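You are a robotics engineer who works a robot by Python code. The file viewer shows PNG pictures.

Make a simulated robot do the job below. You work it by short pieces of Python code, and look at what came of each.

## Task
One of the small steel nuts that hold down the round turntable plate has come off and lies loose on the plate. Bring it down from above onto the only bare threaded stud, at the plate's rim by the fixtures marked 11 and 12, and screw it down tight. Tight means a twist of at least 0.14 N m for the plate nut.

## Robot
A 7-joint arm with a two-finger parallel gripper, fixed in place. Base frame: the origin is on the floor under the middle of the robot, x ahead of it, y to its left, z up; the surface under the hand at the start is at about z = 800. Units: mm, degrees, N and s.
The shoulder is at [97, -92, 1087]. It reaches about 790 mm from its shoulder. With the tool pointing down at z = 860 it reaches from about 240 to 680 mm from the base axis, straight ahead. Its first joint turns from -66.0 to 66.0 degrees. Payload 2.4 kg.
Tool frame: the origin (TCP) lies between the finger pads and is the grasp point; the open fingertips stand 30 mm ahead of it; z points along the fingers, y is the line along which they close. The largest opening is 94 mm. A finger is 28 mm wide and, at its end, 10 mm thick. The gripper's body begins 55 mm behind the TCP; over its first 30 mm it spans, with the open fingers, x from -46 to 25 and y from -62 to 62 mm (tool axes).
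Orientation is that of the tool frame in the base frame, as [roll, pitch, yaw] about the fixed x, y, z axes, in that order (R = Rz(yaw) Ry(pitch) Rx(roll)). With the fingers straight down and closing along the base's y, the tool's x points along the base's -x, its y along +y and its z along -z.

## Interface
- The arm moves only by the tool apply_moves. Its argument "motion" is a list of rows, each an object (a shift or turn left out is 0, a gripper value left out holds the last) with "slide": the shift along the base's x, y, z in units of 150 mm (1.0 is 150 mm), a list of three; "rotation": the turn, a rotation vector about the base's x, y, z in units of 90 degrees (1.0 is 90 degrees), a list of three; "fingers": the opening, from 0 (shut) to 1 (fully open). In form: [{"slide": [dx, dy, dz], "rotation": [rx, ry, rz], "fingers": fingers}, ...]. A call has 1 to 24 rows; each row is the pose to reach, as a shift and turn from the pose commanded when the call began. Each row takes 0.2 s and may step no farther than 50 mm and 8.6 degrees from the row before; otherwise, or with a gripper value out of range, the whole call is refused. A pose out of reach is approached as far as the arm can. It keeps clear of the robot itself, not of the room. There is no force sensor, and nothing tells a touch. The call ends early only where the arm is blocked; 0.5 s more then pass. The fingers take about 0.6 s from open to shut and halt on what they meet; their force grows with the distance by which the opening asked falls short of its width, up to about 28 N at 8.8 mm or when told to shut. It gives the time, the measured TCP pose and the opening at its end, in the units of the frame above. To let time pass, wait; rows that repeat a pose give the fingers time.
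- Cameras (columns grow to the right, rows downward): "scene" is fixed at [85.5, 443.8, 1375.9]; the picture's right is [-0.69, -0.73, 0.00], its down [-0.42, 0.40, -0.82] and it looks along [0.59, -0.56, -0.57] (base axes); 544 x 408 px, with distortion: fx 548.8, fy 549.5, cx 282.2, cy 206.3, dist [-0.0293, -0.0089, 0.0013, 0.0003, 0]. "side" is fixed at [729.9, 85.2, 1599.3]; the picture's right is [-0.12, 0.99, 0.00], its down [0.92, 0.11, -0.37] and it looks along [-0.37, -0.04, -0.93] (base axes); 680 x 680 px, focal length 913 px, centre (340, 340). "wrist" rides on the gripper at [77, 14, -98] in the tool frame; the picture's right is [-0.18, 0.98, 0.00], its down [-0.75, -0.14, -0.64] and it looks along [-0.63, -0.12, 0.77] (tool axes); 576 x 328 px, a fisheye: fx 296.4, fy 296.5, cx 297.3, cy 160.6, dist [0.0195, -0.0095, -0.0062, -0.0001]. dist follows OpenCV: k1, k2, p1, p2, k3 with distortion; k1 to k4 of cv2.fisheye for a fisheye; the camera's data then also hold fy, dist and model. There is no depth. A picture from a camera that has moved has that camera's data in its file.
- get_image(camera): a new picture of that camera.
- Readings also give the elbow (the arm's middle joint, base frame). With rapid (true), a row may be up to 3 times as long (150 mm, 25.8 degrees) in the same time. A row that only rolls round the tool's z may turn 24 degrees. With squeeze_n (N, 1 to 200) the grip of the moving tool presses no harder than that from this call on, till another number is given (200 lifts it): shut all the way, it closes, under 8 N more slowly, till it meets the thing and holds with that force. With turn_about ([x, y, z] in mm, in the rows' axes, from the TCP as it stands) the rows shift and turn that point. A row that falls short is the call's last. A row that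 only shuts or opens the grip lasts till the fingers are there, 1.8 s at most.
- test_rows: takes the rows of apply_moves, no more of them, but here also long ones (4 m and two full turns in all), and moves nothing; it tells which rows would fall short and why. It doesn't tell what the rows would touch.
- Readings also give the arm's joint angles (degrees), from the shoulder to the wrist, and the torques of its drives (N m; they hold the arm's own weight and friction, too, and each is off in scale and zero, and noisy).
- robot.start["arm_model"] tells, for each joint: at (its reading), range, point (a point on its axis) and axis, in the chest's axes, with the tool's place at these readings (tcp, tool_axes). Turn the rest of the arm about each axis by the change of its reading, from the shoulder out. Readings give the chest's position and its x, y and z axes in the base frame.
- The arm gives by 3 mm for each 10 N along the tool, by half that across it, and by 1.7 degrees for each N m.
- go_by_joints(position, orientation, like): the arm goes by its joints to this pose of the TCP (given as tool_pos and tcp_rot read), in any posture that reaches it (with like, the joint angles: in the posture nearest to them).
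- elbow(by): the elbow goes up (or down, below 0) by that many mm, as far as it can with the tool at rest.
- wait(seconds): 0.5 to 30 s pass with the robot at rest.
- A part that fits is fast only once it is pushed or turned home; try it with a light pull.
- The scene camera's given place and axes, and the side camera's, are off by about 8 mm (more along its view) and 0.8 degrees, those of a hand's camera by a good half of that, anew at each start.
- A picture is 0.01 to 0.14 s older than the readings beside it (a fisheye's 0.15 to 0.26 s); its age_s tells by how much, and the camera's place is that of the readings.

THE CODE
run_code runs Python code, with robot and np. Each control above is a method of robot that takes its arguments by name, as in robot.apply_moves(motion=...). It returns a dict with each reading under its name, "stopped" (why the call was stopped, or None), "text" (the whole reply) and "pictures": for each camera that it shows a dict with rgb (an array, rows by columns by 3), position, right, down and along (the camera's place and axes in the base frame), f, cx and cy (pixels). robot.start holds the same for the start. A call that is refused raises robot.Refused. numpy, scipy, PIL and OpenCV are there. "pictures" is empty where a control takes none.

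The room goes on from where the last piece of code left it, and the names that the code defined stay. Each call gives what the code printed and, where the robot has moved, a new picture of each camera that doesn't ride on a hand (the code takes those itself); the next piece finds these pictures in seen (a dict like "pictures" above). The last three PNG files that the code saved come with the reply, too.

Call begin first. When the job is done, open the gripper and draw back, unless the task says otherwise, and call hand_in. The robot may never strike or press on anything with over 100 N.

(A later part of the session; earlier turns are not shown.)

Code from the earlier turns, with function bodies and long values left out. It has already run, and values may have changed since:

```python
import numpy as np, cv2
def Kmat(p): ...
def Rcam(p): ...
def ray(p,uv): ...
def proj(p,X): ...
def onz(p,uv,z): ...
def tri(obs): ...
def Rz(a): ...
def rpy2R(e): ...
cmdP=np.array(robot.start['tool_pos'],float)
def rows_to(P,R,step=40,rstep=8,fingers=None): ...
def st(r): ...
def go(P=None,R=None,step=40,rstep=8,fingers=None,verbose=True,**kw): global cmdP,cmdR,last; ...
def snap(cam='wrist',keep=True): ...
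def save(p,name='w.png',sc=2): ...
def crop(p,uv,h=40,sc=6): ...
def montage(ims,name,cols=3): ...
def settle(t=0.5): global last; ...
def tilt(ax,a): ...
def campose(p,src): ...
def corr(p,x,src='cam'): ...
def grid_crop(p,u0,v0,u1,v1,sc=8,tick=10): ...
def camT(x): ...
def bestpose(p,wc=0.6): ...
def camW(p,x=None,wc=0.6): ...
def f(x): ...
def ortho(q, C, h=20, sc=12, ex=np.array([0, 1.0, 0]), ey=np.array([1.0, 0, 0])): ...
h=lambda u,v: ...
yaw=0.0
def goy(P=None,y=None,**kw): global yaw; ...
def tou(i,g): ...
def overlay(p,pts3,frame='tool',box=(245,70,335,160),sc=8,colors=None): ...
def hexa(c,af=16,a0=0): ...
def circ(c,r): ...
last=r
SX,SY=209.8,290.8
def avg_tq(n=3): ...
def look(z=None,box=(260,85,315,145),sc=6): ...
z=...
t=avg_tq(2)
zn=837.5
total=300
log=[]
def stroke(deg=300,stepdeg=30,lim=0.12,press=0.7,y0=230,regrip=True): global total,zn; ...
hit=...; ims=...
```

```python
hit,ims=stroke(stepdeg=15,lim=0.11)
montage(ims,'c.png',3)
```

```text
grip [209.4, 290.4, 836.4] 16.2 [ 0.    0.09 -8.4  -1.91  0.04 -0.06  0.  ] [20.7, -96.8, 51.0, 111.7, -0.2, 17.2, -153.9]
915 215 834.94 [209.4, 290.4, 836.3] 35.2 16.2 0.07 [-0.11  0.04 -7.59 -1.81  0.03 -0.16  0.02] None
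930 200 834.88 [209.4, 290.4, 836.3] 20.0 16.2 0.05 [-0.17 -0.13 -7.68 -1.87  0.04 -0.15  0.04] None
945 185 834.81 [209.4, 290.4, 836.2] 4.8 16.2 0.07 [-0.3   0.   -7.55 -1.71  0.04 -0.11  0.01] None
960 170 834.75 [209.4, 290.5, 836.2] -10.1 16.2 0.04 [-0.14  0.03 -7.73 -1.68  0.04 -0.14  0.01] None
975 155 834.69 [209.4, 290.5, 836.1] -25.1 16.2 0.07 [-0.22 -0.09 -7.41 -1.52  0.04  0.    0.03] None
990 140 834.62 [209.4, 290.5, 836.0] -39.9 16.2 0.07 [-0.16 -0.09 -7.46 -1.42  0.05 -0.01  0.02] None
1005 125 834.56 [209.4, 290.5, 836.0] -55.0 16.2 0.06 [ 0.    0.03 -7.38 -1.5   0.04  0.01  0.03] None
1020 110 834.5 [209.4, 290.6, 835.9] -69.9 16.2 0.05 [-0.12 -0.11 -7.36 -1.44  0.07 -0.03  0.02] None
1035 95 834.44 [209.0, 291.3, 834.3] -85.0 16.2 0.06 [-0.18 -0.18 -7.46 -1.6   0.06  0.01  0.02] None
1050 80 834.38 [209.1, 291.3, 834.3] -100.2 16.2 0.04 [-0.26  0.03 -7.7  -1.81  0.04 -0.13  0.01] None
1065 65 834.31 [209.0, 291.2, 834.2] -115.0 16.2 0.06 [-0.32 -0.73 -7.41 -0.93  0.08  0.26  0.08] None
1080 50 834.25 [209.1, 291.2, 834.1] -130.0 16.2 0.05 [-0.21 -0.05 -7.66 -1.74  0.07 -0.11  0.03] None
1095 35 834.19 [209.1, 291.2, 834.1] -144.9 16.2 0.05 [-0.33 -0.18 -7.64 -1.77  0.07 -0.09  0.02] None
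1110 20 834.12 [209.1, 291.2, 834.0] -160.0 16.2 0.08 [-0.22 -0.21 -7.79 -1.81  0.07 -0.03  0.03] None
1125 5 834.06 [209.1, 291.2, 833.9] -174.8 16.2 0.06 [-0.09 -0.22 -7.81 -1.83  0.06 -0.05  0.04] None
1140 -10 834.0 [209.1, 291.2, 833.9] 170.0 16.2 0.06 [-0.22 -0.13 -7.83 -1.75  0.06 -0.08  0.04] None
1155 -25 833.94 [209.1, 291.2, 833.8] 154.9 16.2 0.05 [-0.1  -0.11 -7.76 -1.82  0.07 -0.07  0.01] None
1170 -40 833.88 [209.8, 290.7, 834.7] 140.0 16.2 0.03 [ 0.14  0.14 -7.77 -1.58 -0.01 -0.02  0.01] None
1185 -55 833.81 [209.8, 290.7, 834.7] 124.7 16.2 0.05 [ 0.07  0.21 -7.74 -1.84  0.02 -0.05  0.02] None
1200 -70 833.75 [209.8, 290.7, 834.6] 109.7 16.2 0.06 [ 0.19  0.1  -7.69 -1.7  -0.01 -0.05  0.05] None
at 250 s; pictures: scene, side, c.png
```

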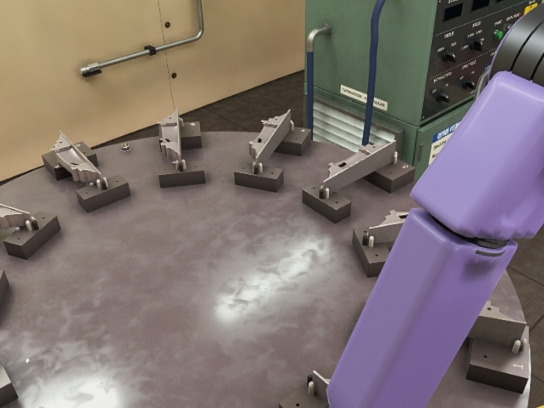

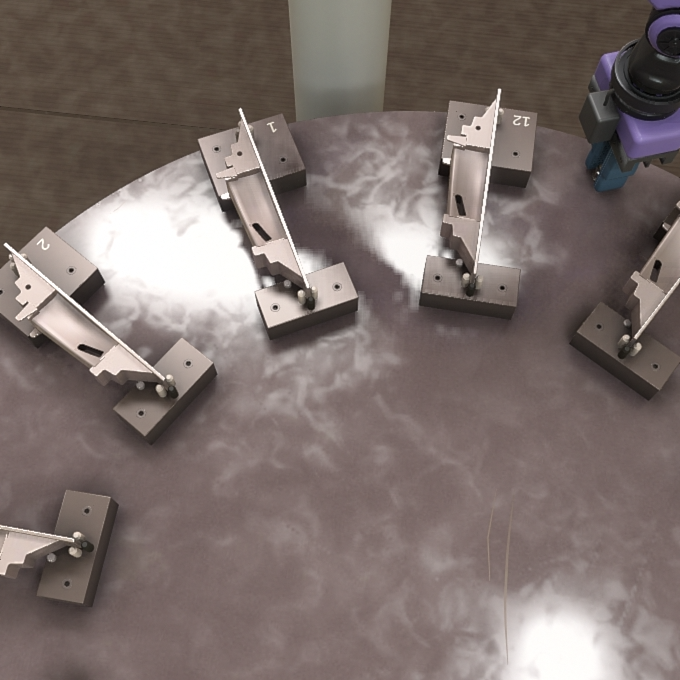

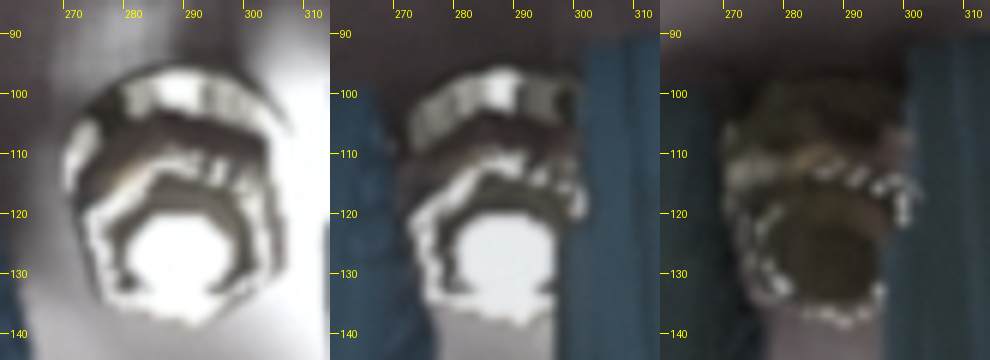

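```python
zn+=0.2
hit,ims=stroke(stepdeg=10,lim=0.11,press=0.4)
montage(ims,'c.png',3)
```

```text
grip [209.6, 291.2, 834.8] 16.3 [ 0.   -0.06 -8.52 -1.79 -0.01 -0.05  0.  ] [22.6, -98.5, 51.8, 110.3, 0.0, 18.0, -154.2]
1210 220 833.91 [209.6, 291.2, 834.8] 40.1 16.3 0.05 [-0.03  0.02 -8.44 -1.86  0.   -0.04 -0.04] None
1220 210 833.87 [209.6, 291.1, 834.7] 30.0 16.3 0.07 [ 0.08 -0.08 -8.54 -2.1  -0.01 -0.02  0.  ] None
1230 200 833.83 [209.6, 291.0, 834.7] 19.9 16.3 0.06 [-0.22 -0.6  -8.2  -0.89  0.11  0.38  0.02] None
1240 190 833.78 [209.6, 291.0, 834.6] 10.2 16.3 0.0 [-1.07 -1.26 -8.27 -1.18  0.28  0.24  0.03] None
1250 180 833.74 [209.6, 291.0, 834.6] 0.0 16.3 -0.01 [-1.05 -1.29 -8.08 -1.24  0.23  0.26  0.05] None
1260 170 833.7 [209.6, 291.0, 834.6] -9.9 16.3 0.05 [-0.1   0.   -8.5  -1.7   0.03 -0.02  0.  ] None
1270 160 833.66 [209.6, 291.0, 834.5] -20.1 16.3 0.05 [ 0.1  -0.05 -8.61 -2.05 -0.01 -0.02 -0.03] None
1280 150 833.62 [209.6, 291.0, 834.5] -30.0 16.3 0.08 [-0.05  0.11 -8.54 -1.89  0.    0.03 -0.01] None
1290 140 833.58 [210.0, 291.3, 833.6] -40.1 16.3 0.08 [ 0.    0.04 -8.66 -1.86 -0.01 -0.03 -0.01] None
1300 130 833.53 [209.9, 291.3, 833.6] -49.9 16.3 0.04 [ 0.05  0.06 -8.65 -1.95 -0.01 -0.02 -0.03] None
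1310 120 833.49 [209.9, 291.3, 833.6] -60.0 16.3 0.06 [ 0.04 -0.05 -8.52 -1.9   0.02 -0.01  0.01] None
1320 110 833.45 [209.9, 291.3, 833.5] -69.9 16.3 0.08 [ 0.16  0.1  -8.59 -1.8   0.01  0.02 -0.03] None
1330 100 833.41 [209.9, 291.3, 833.5] -80.0 16.3 0.06 [-0.05  0.07 -8.74 -1.98  0.    0.01  0.  ] None
1340 90 833.37 [209.8, 291.3, 833.4] -90.1 16.3 0.07 [ 0.05 -0.1  -8.73 -1.94  0.04  0.    0.01] None
1350 80 833.33 [209.8, 291.3, 833.4] -99.8 16.3 0.06 [ 0.09  0.14 -8.62 -1.89 -0.01  0.   -0.02] None
1360 70 833.28 [209.8, 291.3, 833.3] -110.0 16.3 0.07 [-0.11 -0.05 -8.7  -1.97  0.03  0.03 -0.02] None
1370 60 833.24 [209.8, 291.4, 833.3] -120.0 16.3 0.06 [ 0.03  0.02 -8.58 -1.88  0.01  0.   -0.02] None
1380 50 833.2 [209.8, 291.4, 833.3] -130.2 16.3 0.06 [-0.06  0.02 -8.83 -2.06  0.03 -0.01  0.01] None
1390 40 833.16 [209.8, 291.4, 833.2] -140.1 16.3 -0.01 [ 0.04  0.19 -9.83 -2.34 -0.01  0.03  0.01] None
1400 30 833.12 [209.7, 291.4, 833.2] -150.0 16.3 0.0 [  0.17   0.15 -12.13  -2.94   0.02   0.15   0.  ] None
1410 20 833.08 [209.7, 291.5, 833.2] -160.2 16.3 0.06 [ -0.02   0.08 -11.2   -2.81   0.    -0.01   0.  ] None
1420 10 833.03 [209.7, 291.5, 833.1] -169.8 16.3 0.16 [  0.12   0.22 -11.09  -2.72   0.09   0.01   0.08] None
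1430 0 832.99 [209.7, 291.5, 833.1] -179.5 16.3 0.23 [  0.13   0.15 -11.1   -2.71   0.27  -0.03   0.16] None
at 292 s; pictures: scene, side, c.png
```

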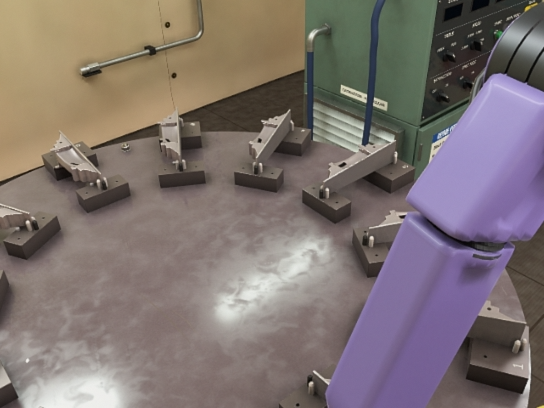

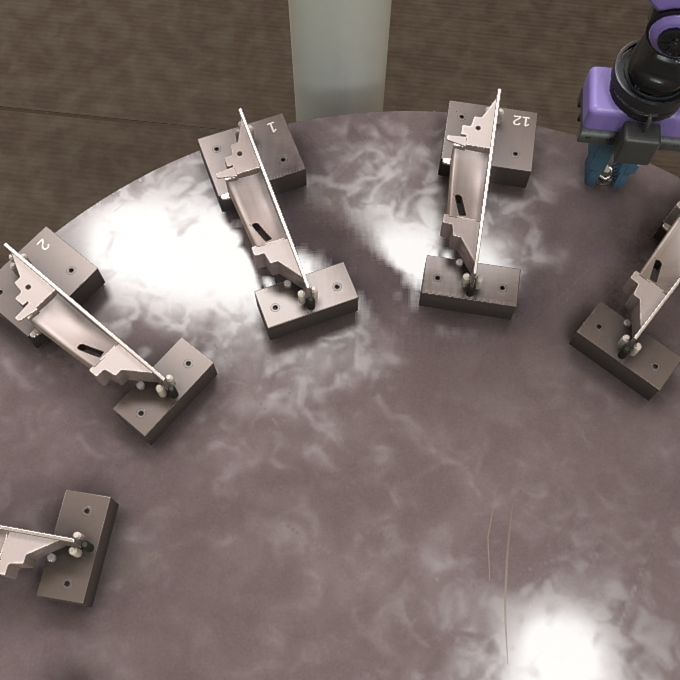

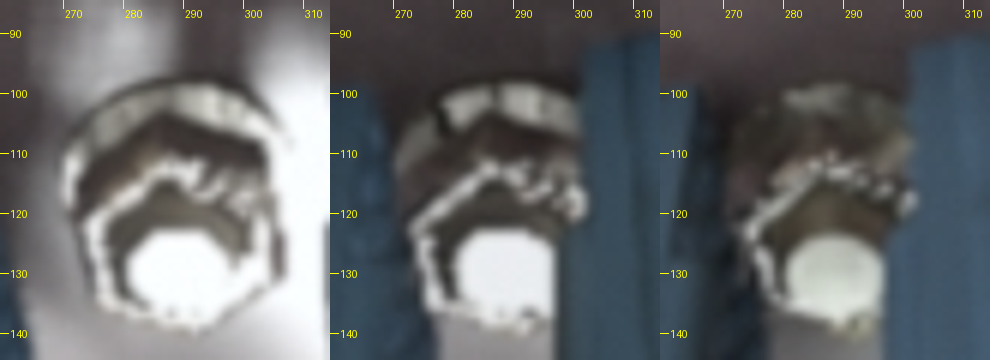

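```python
goy(cmdP-[0,0,1.5],step=2,verbose=False); t=avg_tq(3); print(cmdP,last['tool_pos'],last['width'],t)
ims=[look()]
for k in range(6):
    r=goy(None,yaw-5,verbose=False); total+=5; t=avg_tq(4)
    print(total,round(yaw),last['tool_pos'],last['tcp_rot'],last['width'],r['joint torques'][6],np.round(t,3),r['stopped']); ims.append(look())
    if t[6]>0.25 or last['width']>17.2 or r['stopped']: break
montage(ims,'c.png',4)
```

```text
[209.8  290.8  831.09] [209.7, 291.5, 833.1] 16.3 [ 0.07  0.14 -9.02 -2.16  0.18 -0.09  0.19]
1435 -5 [209.7, 291.6, 833.1] [-179.7, -0.1, 175.5] 16.3 0.28 [ 0.02  0.33 -7.95 -2.04  0.28 -0.12  0.19] None
1440 -10 [209.3, 291.8, 833.0] [-179.9, 0.1, 170.6] 16.3 0.29 [ 0.08  0.09 -7.95 -1.89  0.26 -0.15  0.21] None
1445 -15 [209.2, 291.8, 832.9] [-179.9, 0.2, 165.9] 16.3 0.4 [ 0.28  0.25 -8.02 -1.92  0.39 -0.14  0.38] None
at 302 s; pictures: scene, side, c.png
```

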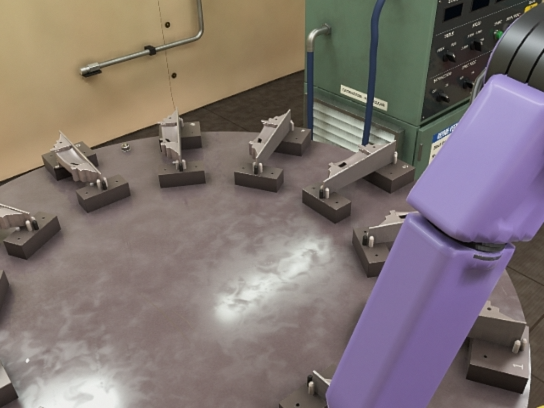

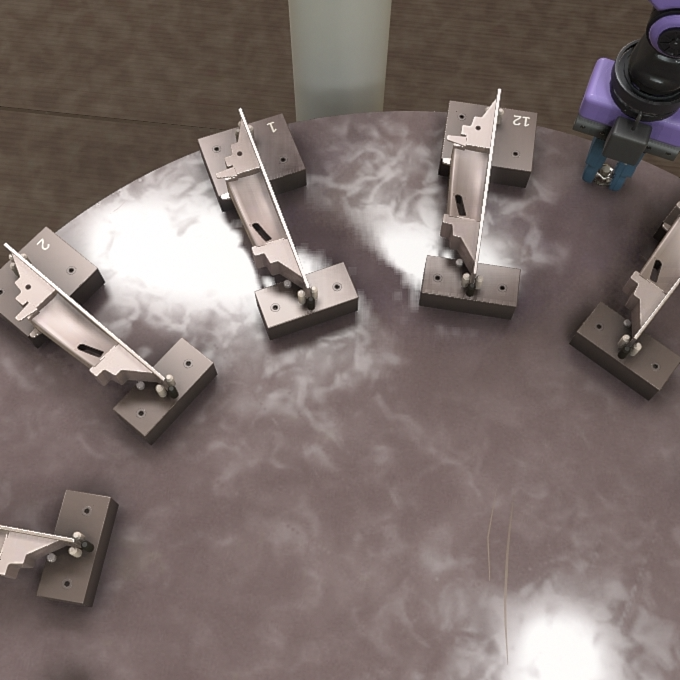

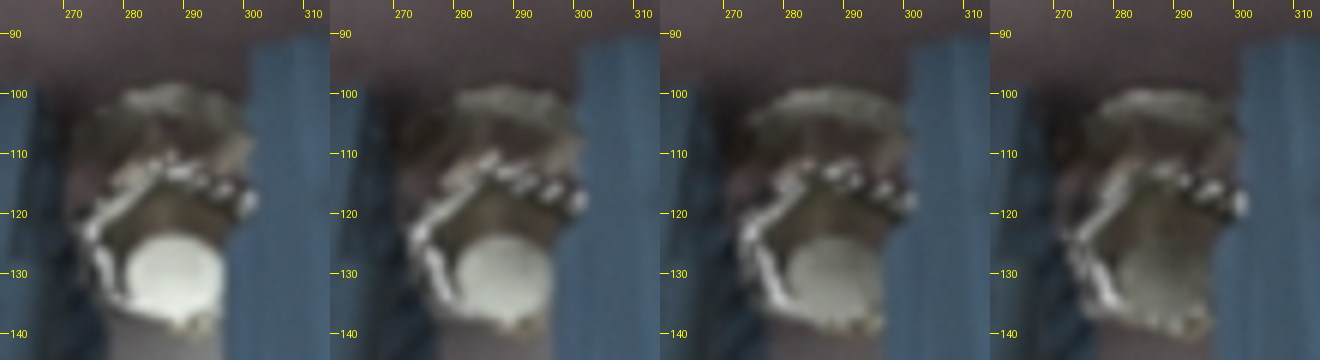

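```python
goy(fingers=34/94); print(avg_tq(3))
goy(cmdP+[0,0,25],step=8); settle(); a=snap()
goy(cmdP+[0,0,20],60,step=10); settle(); b=snap()
goy(None,150); settle(); c=snap()
def nutview(p):
    uv=proj(camW(p),[SX,SY,806])[0]; u,v=int(uv[0]),int(uv[1]); return grid_crop(p,u-28,v-28,u+28,v+28,8)
montage([nutview(x) for x in (a,b,c)],'a.png')
goy([SX,SY,1000],60); goy(fingers=1)
goy([300,300,1040],0); settle(); p=snap(); save(p)
sd=snap('side')
montage([crop(robot.start['pictures']['side'],(603,174),30,8),crop(sd,(603,174),30,8)],'b.png')
```

```text
t=303.1 pos=[209.8, 291.3, 831.6] rot=[-179.8, 0.1, 165.1] w=34.5 q=[29.4, -104.9, 53.5, 106.0, -0.4, 20.7, 90.9] tq=[0.15, 0.08, -8.66, -2.31, 0.06, -0.04, 0.03] stop=None
[-0.03  0.04 -8.96 -2.09  0.02 -0.01  0.  ]
t=305.7 pos=[208.3, 290.8, 858.5] rot=[-179.9, 0.2, 164.9] w=34.5 q=[29.3, -104.9, 49.0, 107.5, -0.3, 23.6, 90.9] tq=[-0.01, 0.18, -8.41, -2.25, 0.03, 0.01, -0.02] stop=None
t=308.7 pos=[208.7, 290.6, 876.3] rot=[-180.0, 0.2, -119.6] w=34.5 q=[26.2, -102.0, 44.8, 110.5, 0.0, 24.5, 15.5] tq=[0.49, -0.22, -8.68, -2.17, -0.07, -0.1, 0.04] stop=None
t=311.9 pos=[208.9, 290.8, 876.4] rot=[179.9, -0.1, -29.6] w=34.5 q=[22.6, -98.7, 44.1, 112.3, -0.3, 23.8, -74.0] tq=[-0.18, 0.02, -8.43, -2.05, -0.08, -0.02, 0.0] stop=None
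t=315.2 pos=[210.6, 291.0, 1001.2] rot=[179.9, -0.1, -119.8] w=34.5 q=[23.9, -99.7, 25.4, 110.0, 0.1, 44.7, 15.5] tq=[0.24, -0.39, -7.8, -3.15, -0.07, -0.06, 0.05] stop=None
t=316.5 pos=[210.5, 291.0, 1001.4] rot=[180.0, 0.0, -119.8] w=93.7 q=[23.9, -99.8, 25.3, 110.1, 0.0, 44.6, 15.7] tq=[0.07, 0.06, -7.23, -3.4, 0.02, 0.0, -0.01] stop=None
t=318.5 pos=[299.6, 299.2, 1042.0] rot=[-179.8, 0.2, -180.0] w=93.7 q=[25.1, -88.6, 28.1, 95.2, -0.2, 56.9, 63.6] tq=[-0.13, -0.1, -8.23, -3.74, -0.03, -0.12, -0.01] stop=None
at 319 s; pictures: scene, side, a.png, w.png, b.png
```

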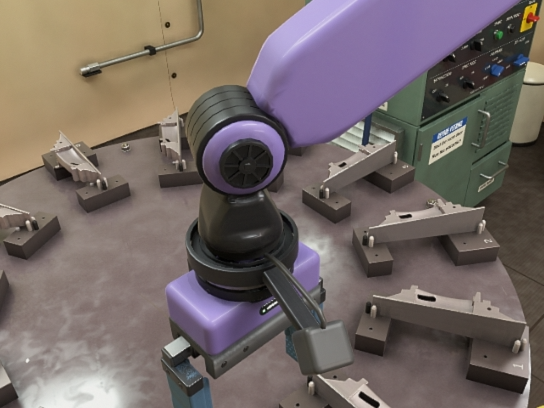

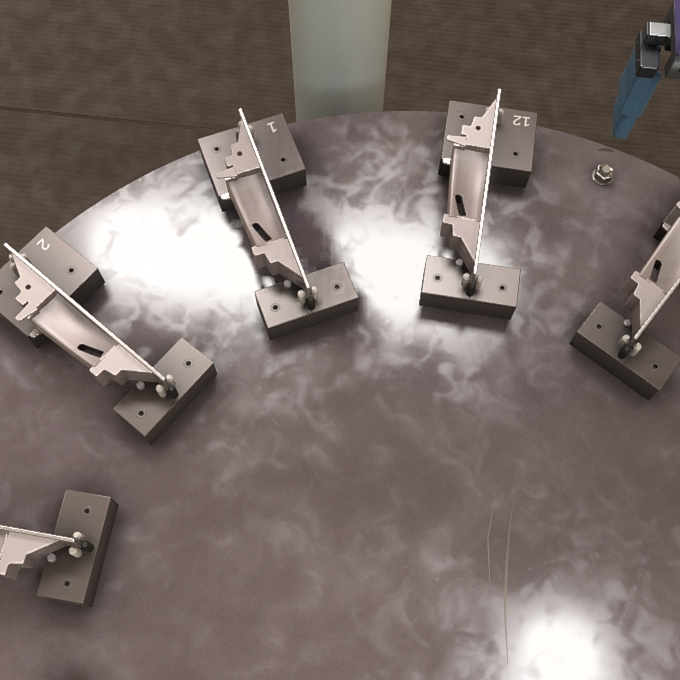

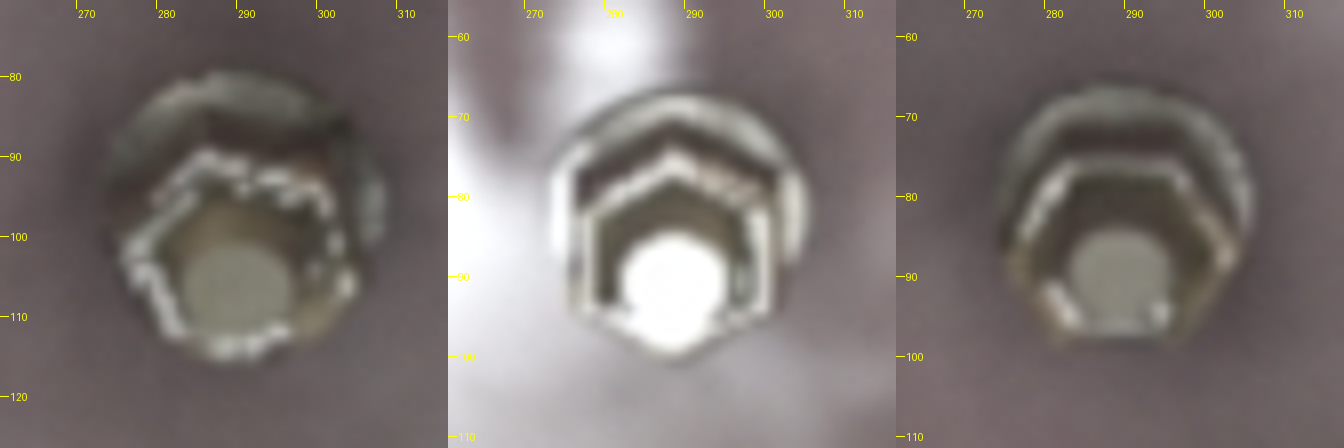

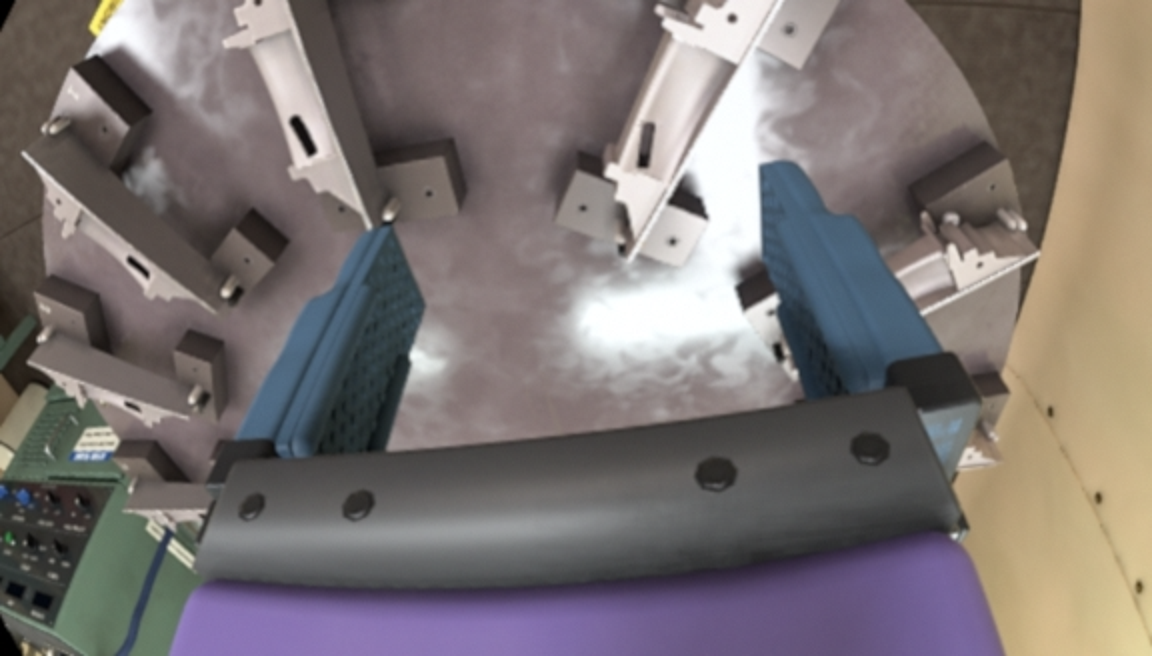

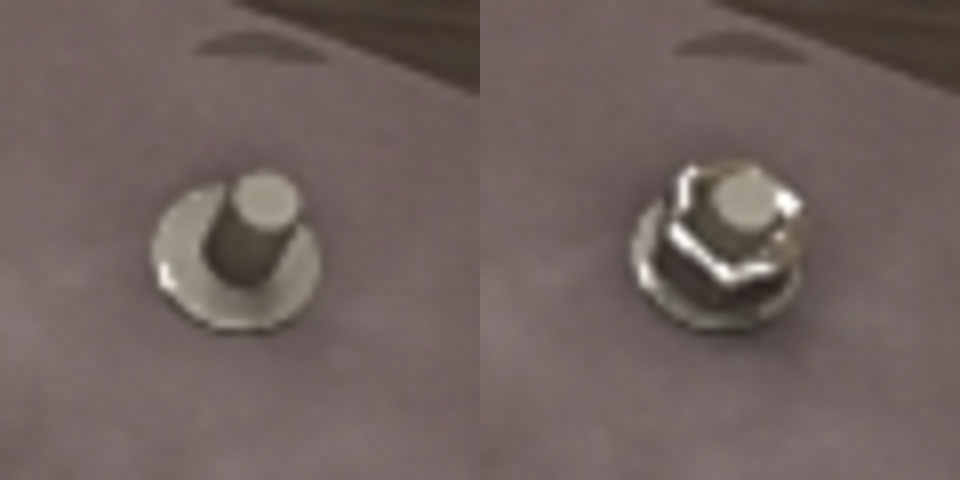

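Request:
hand_in()

```text
Handed in.
```

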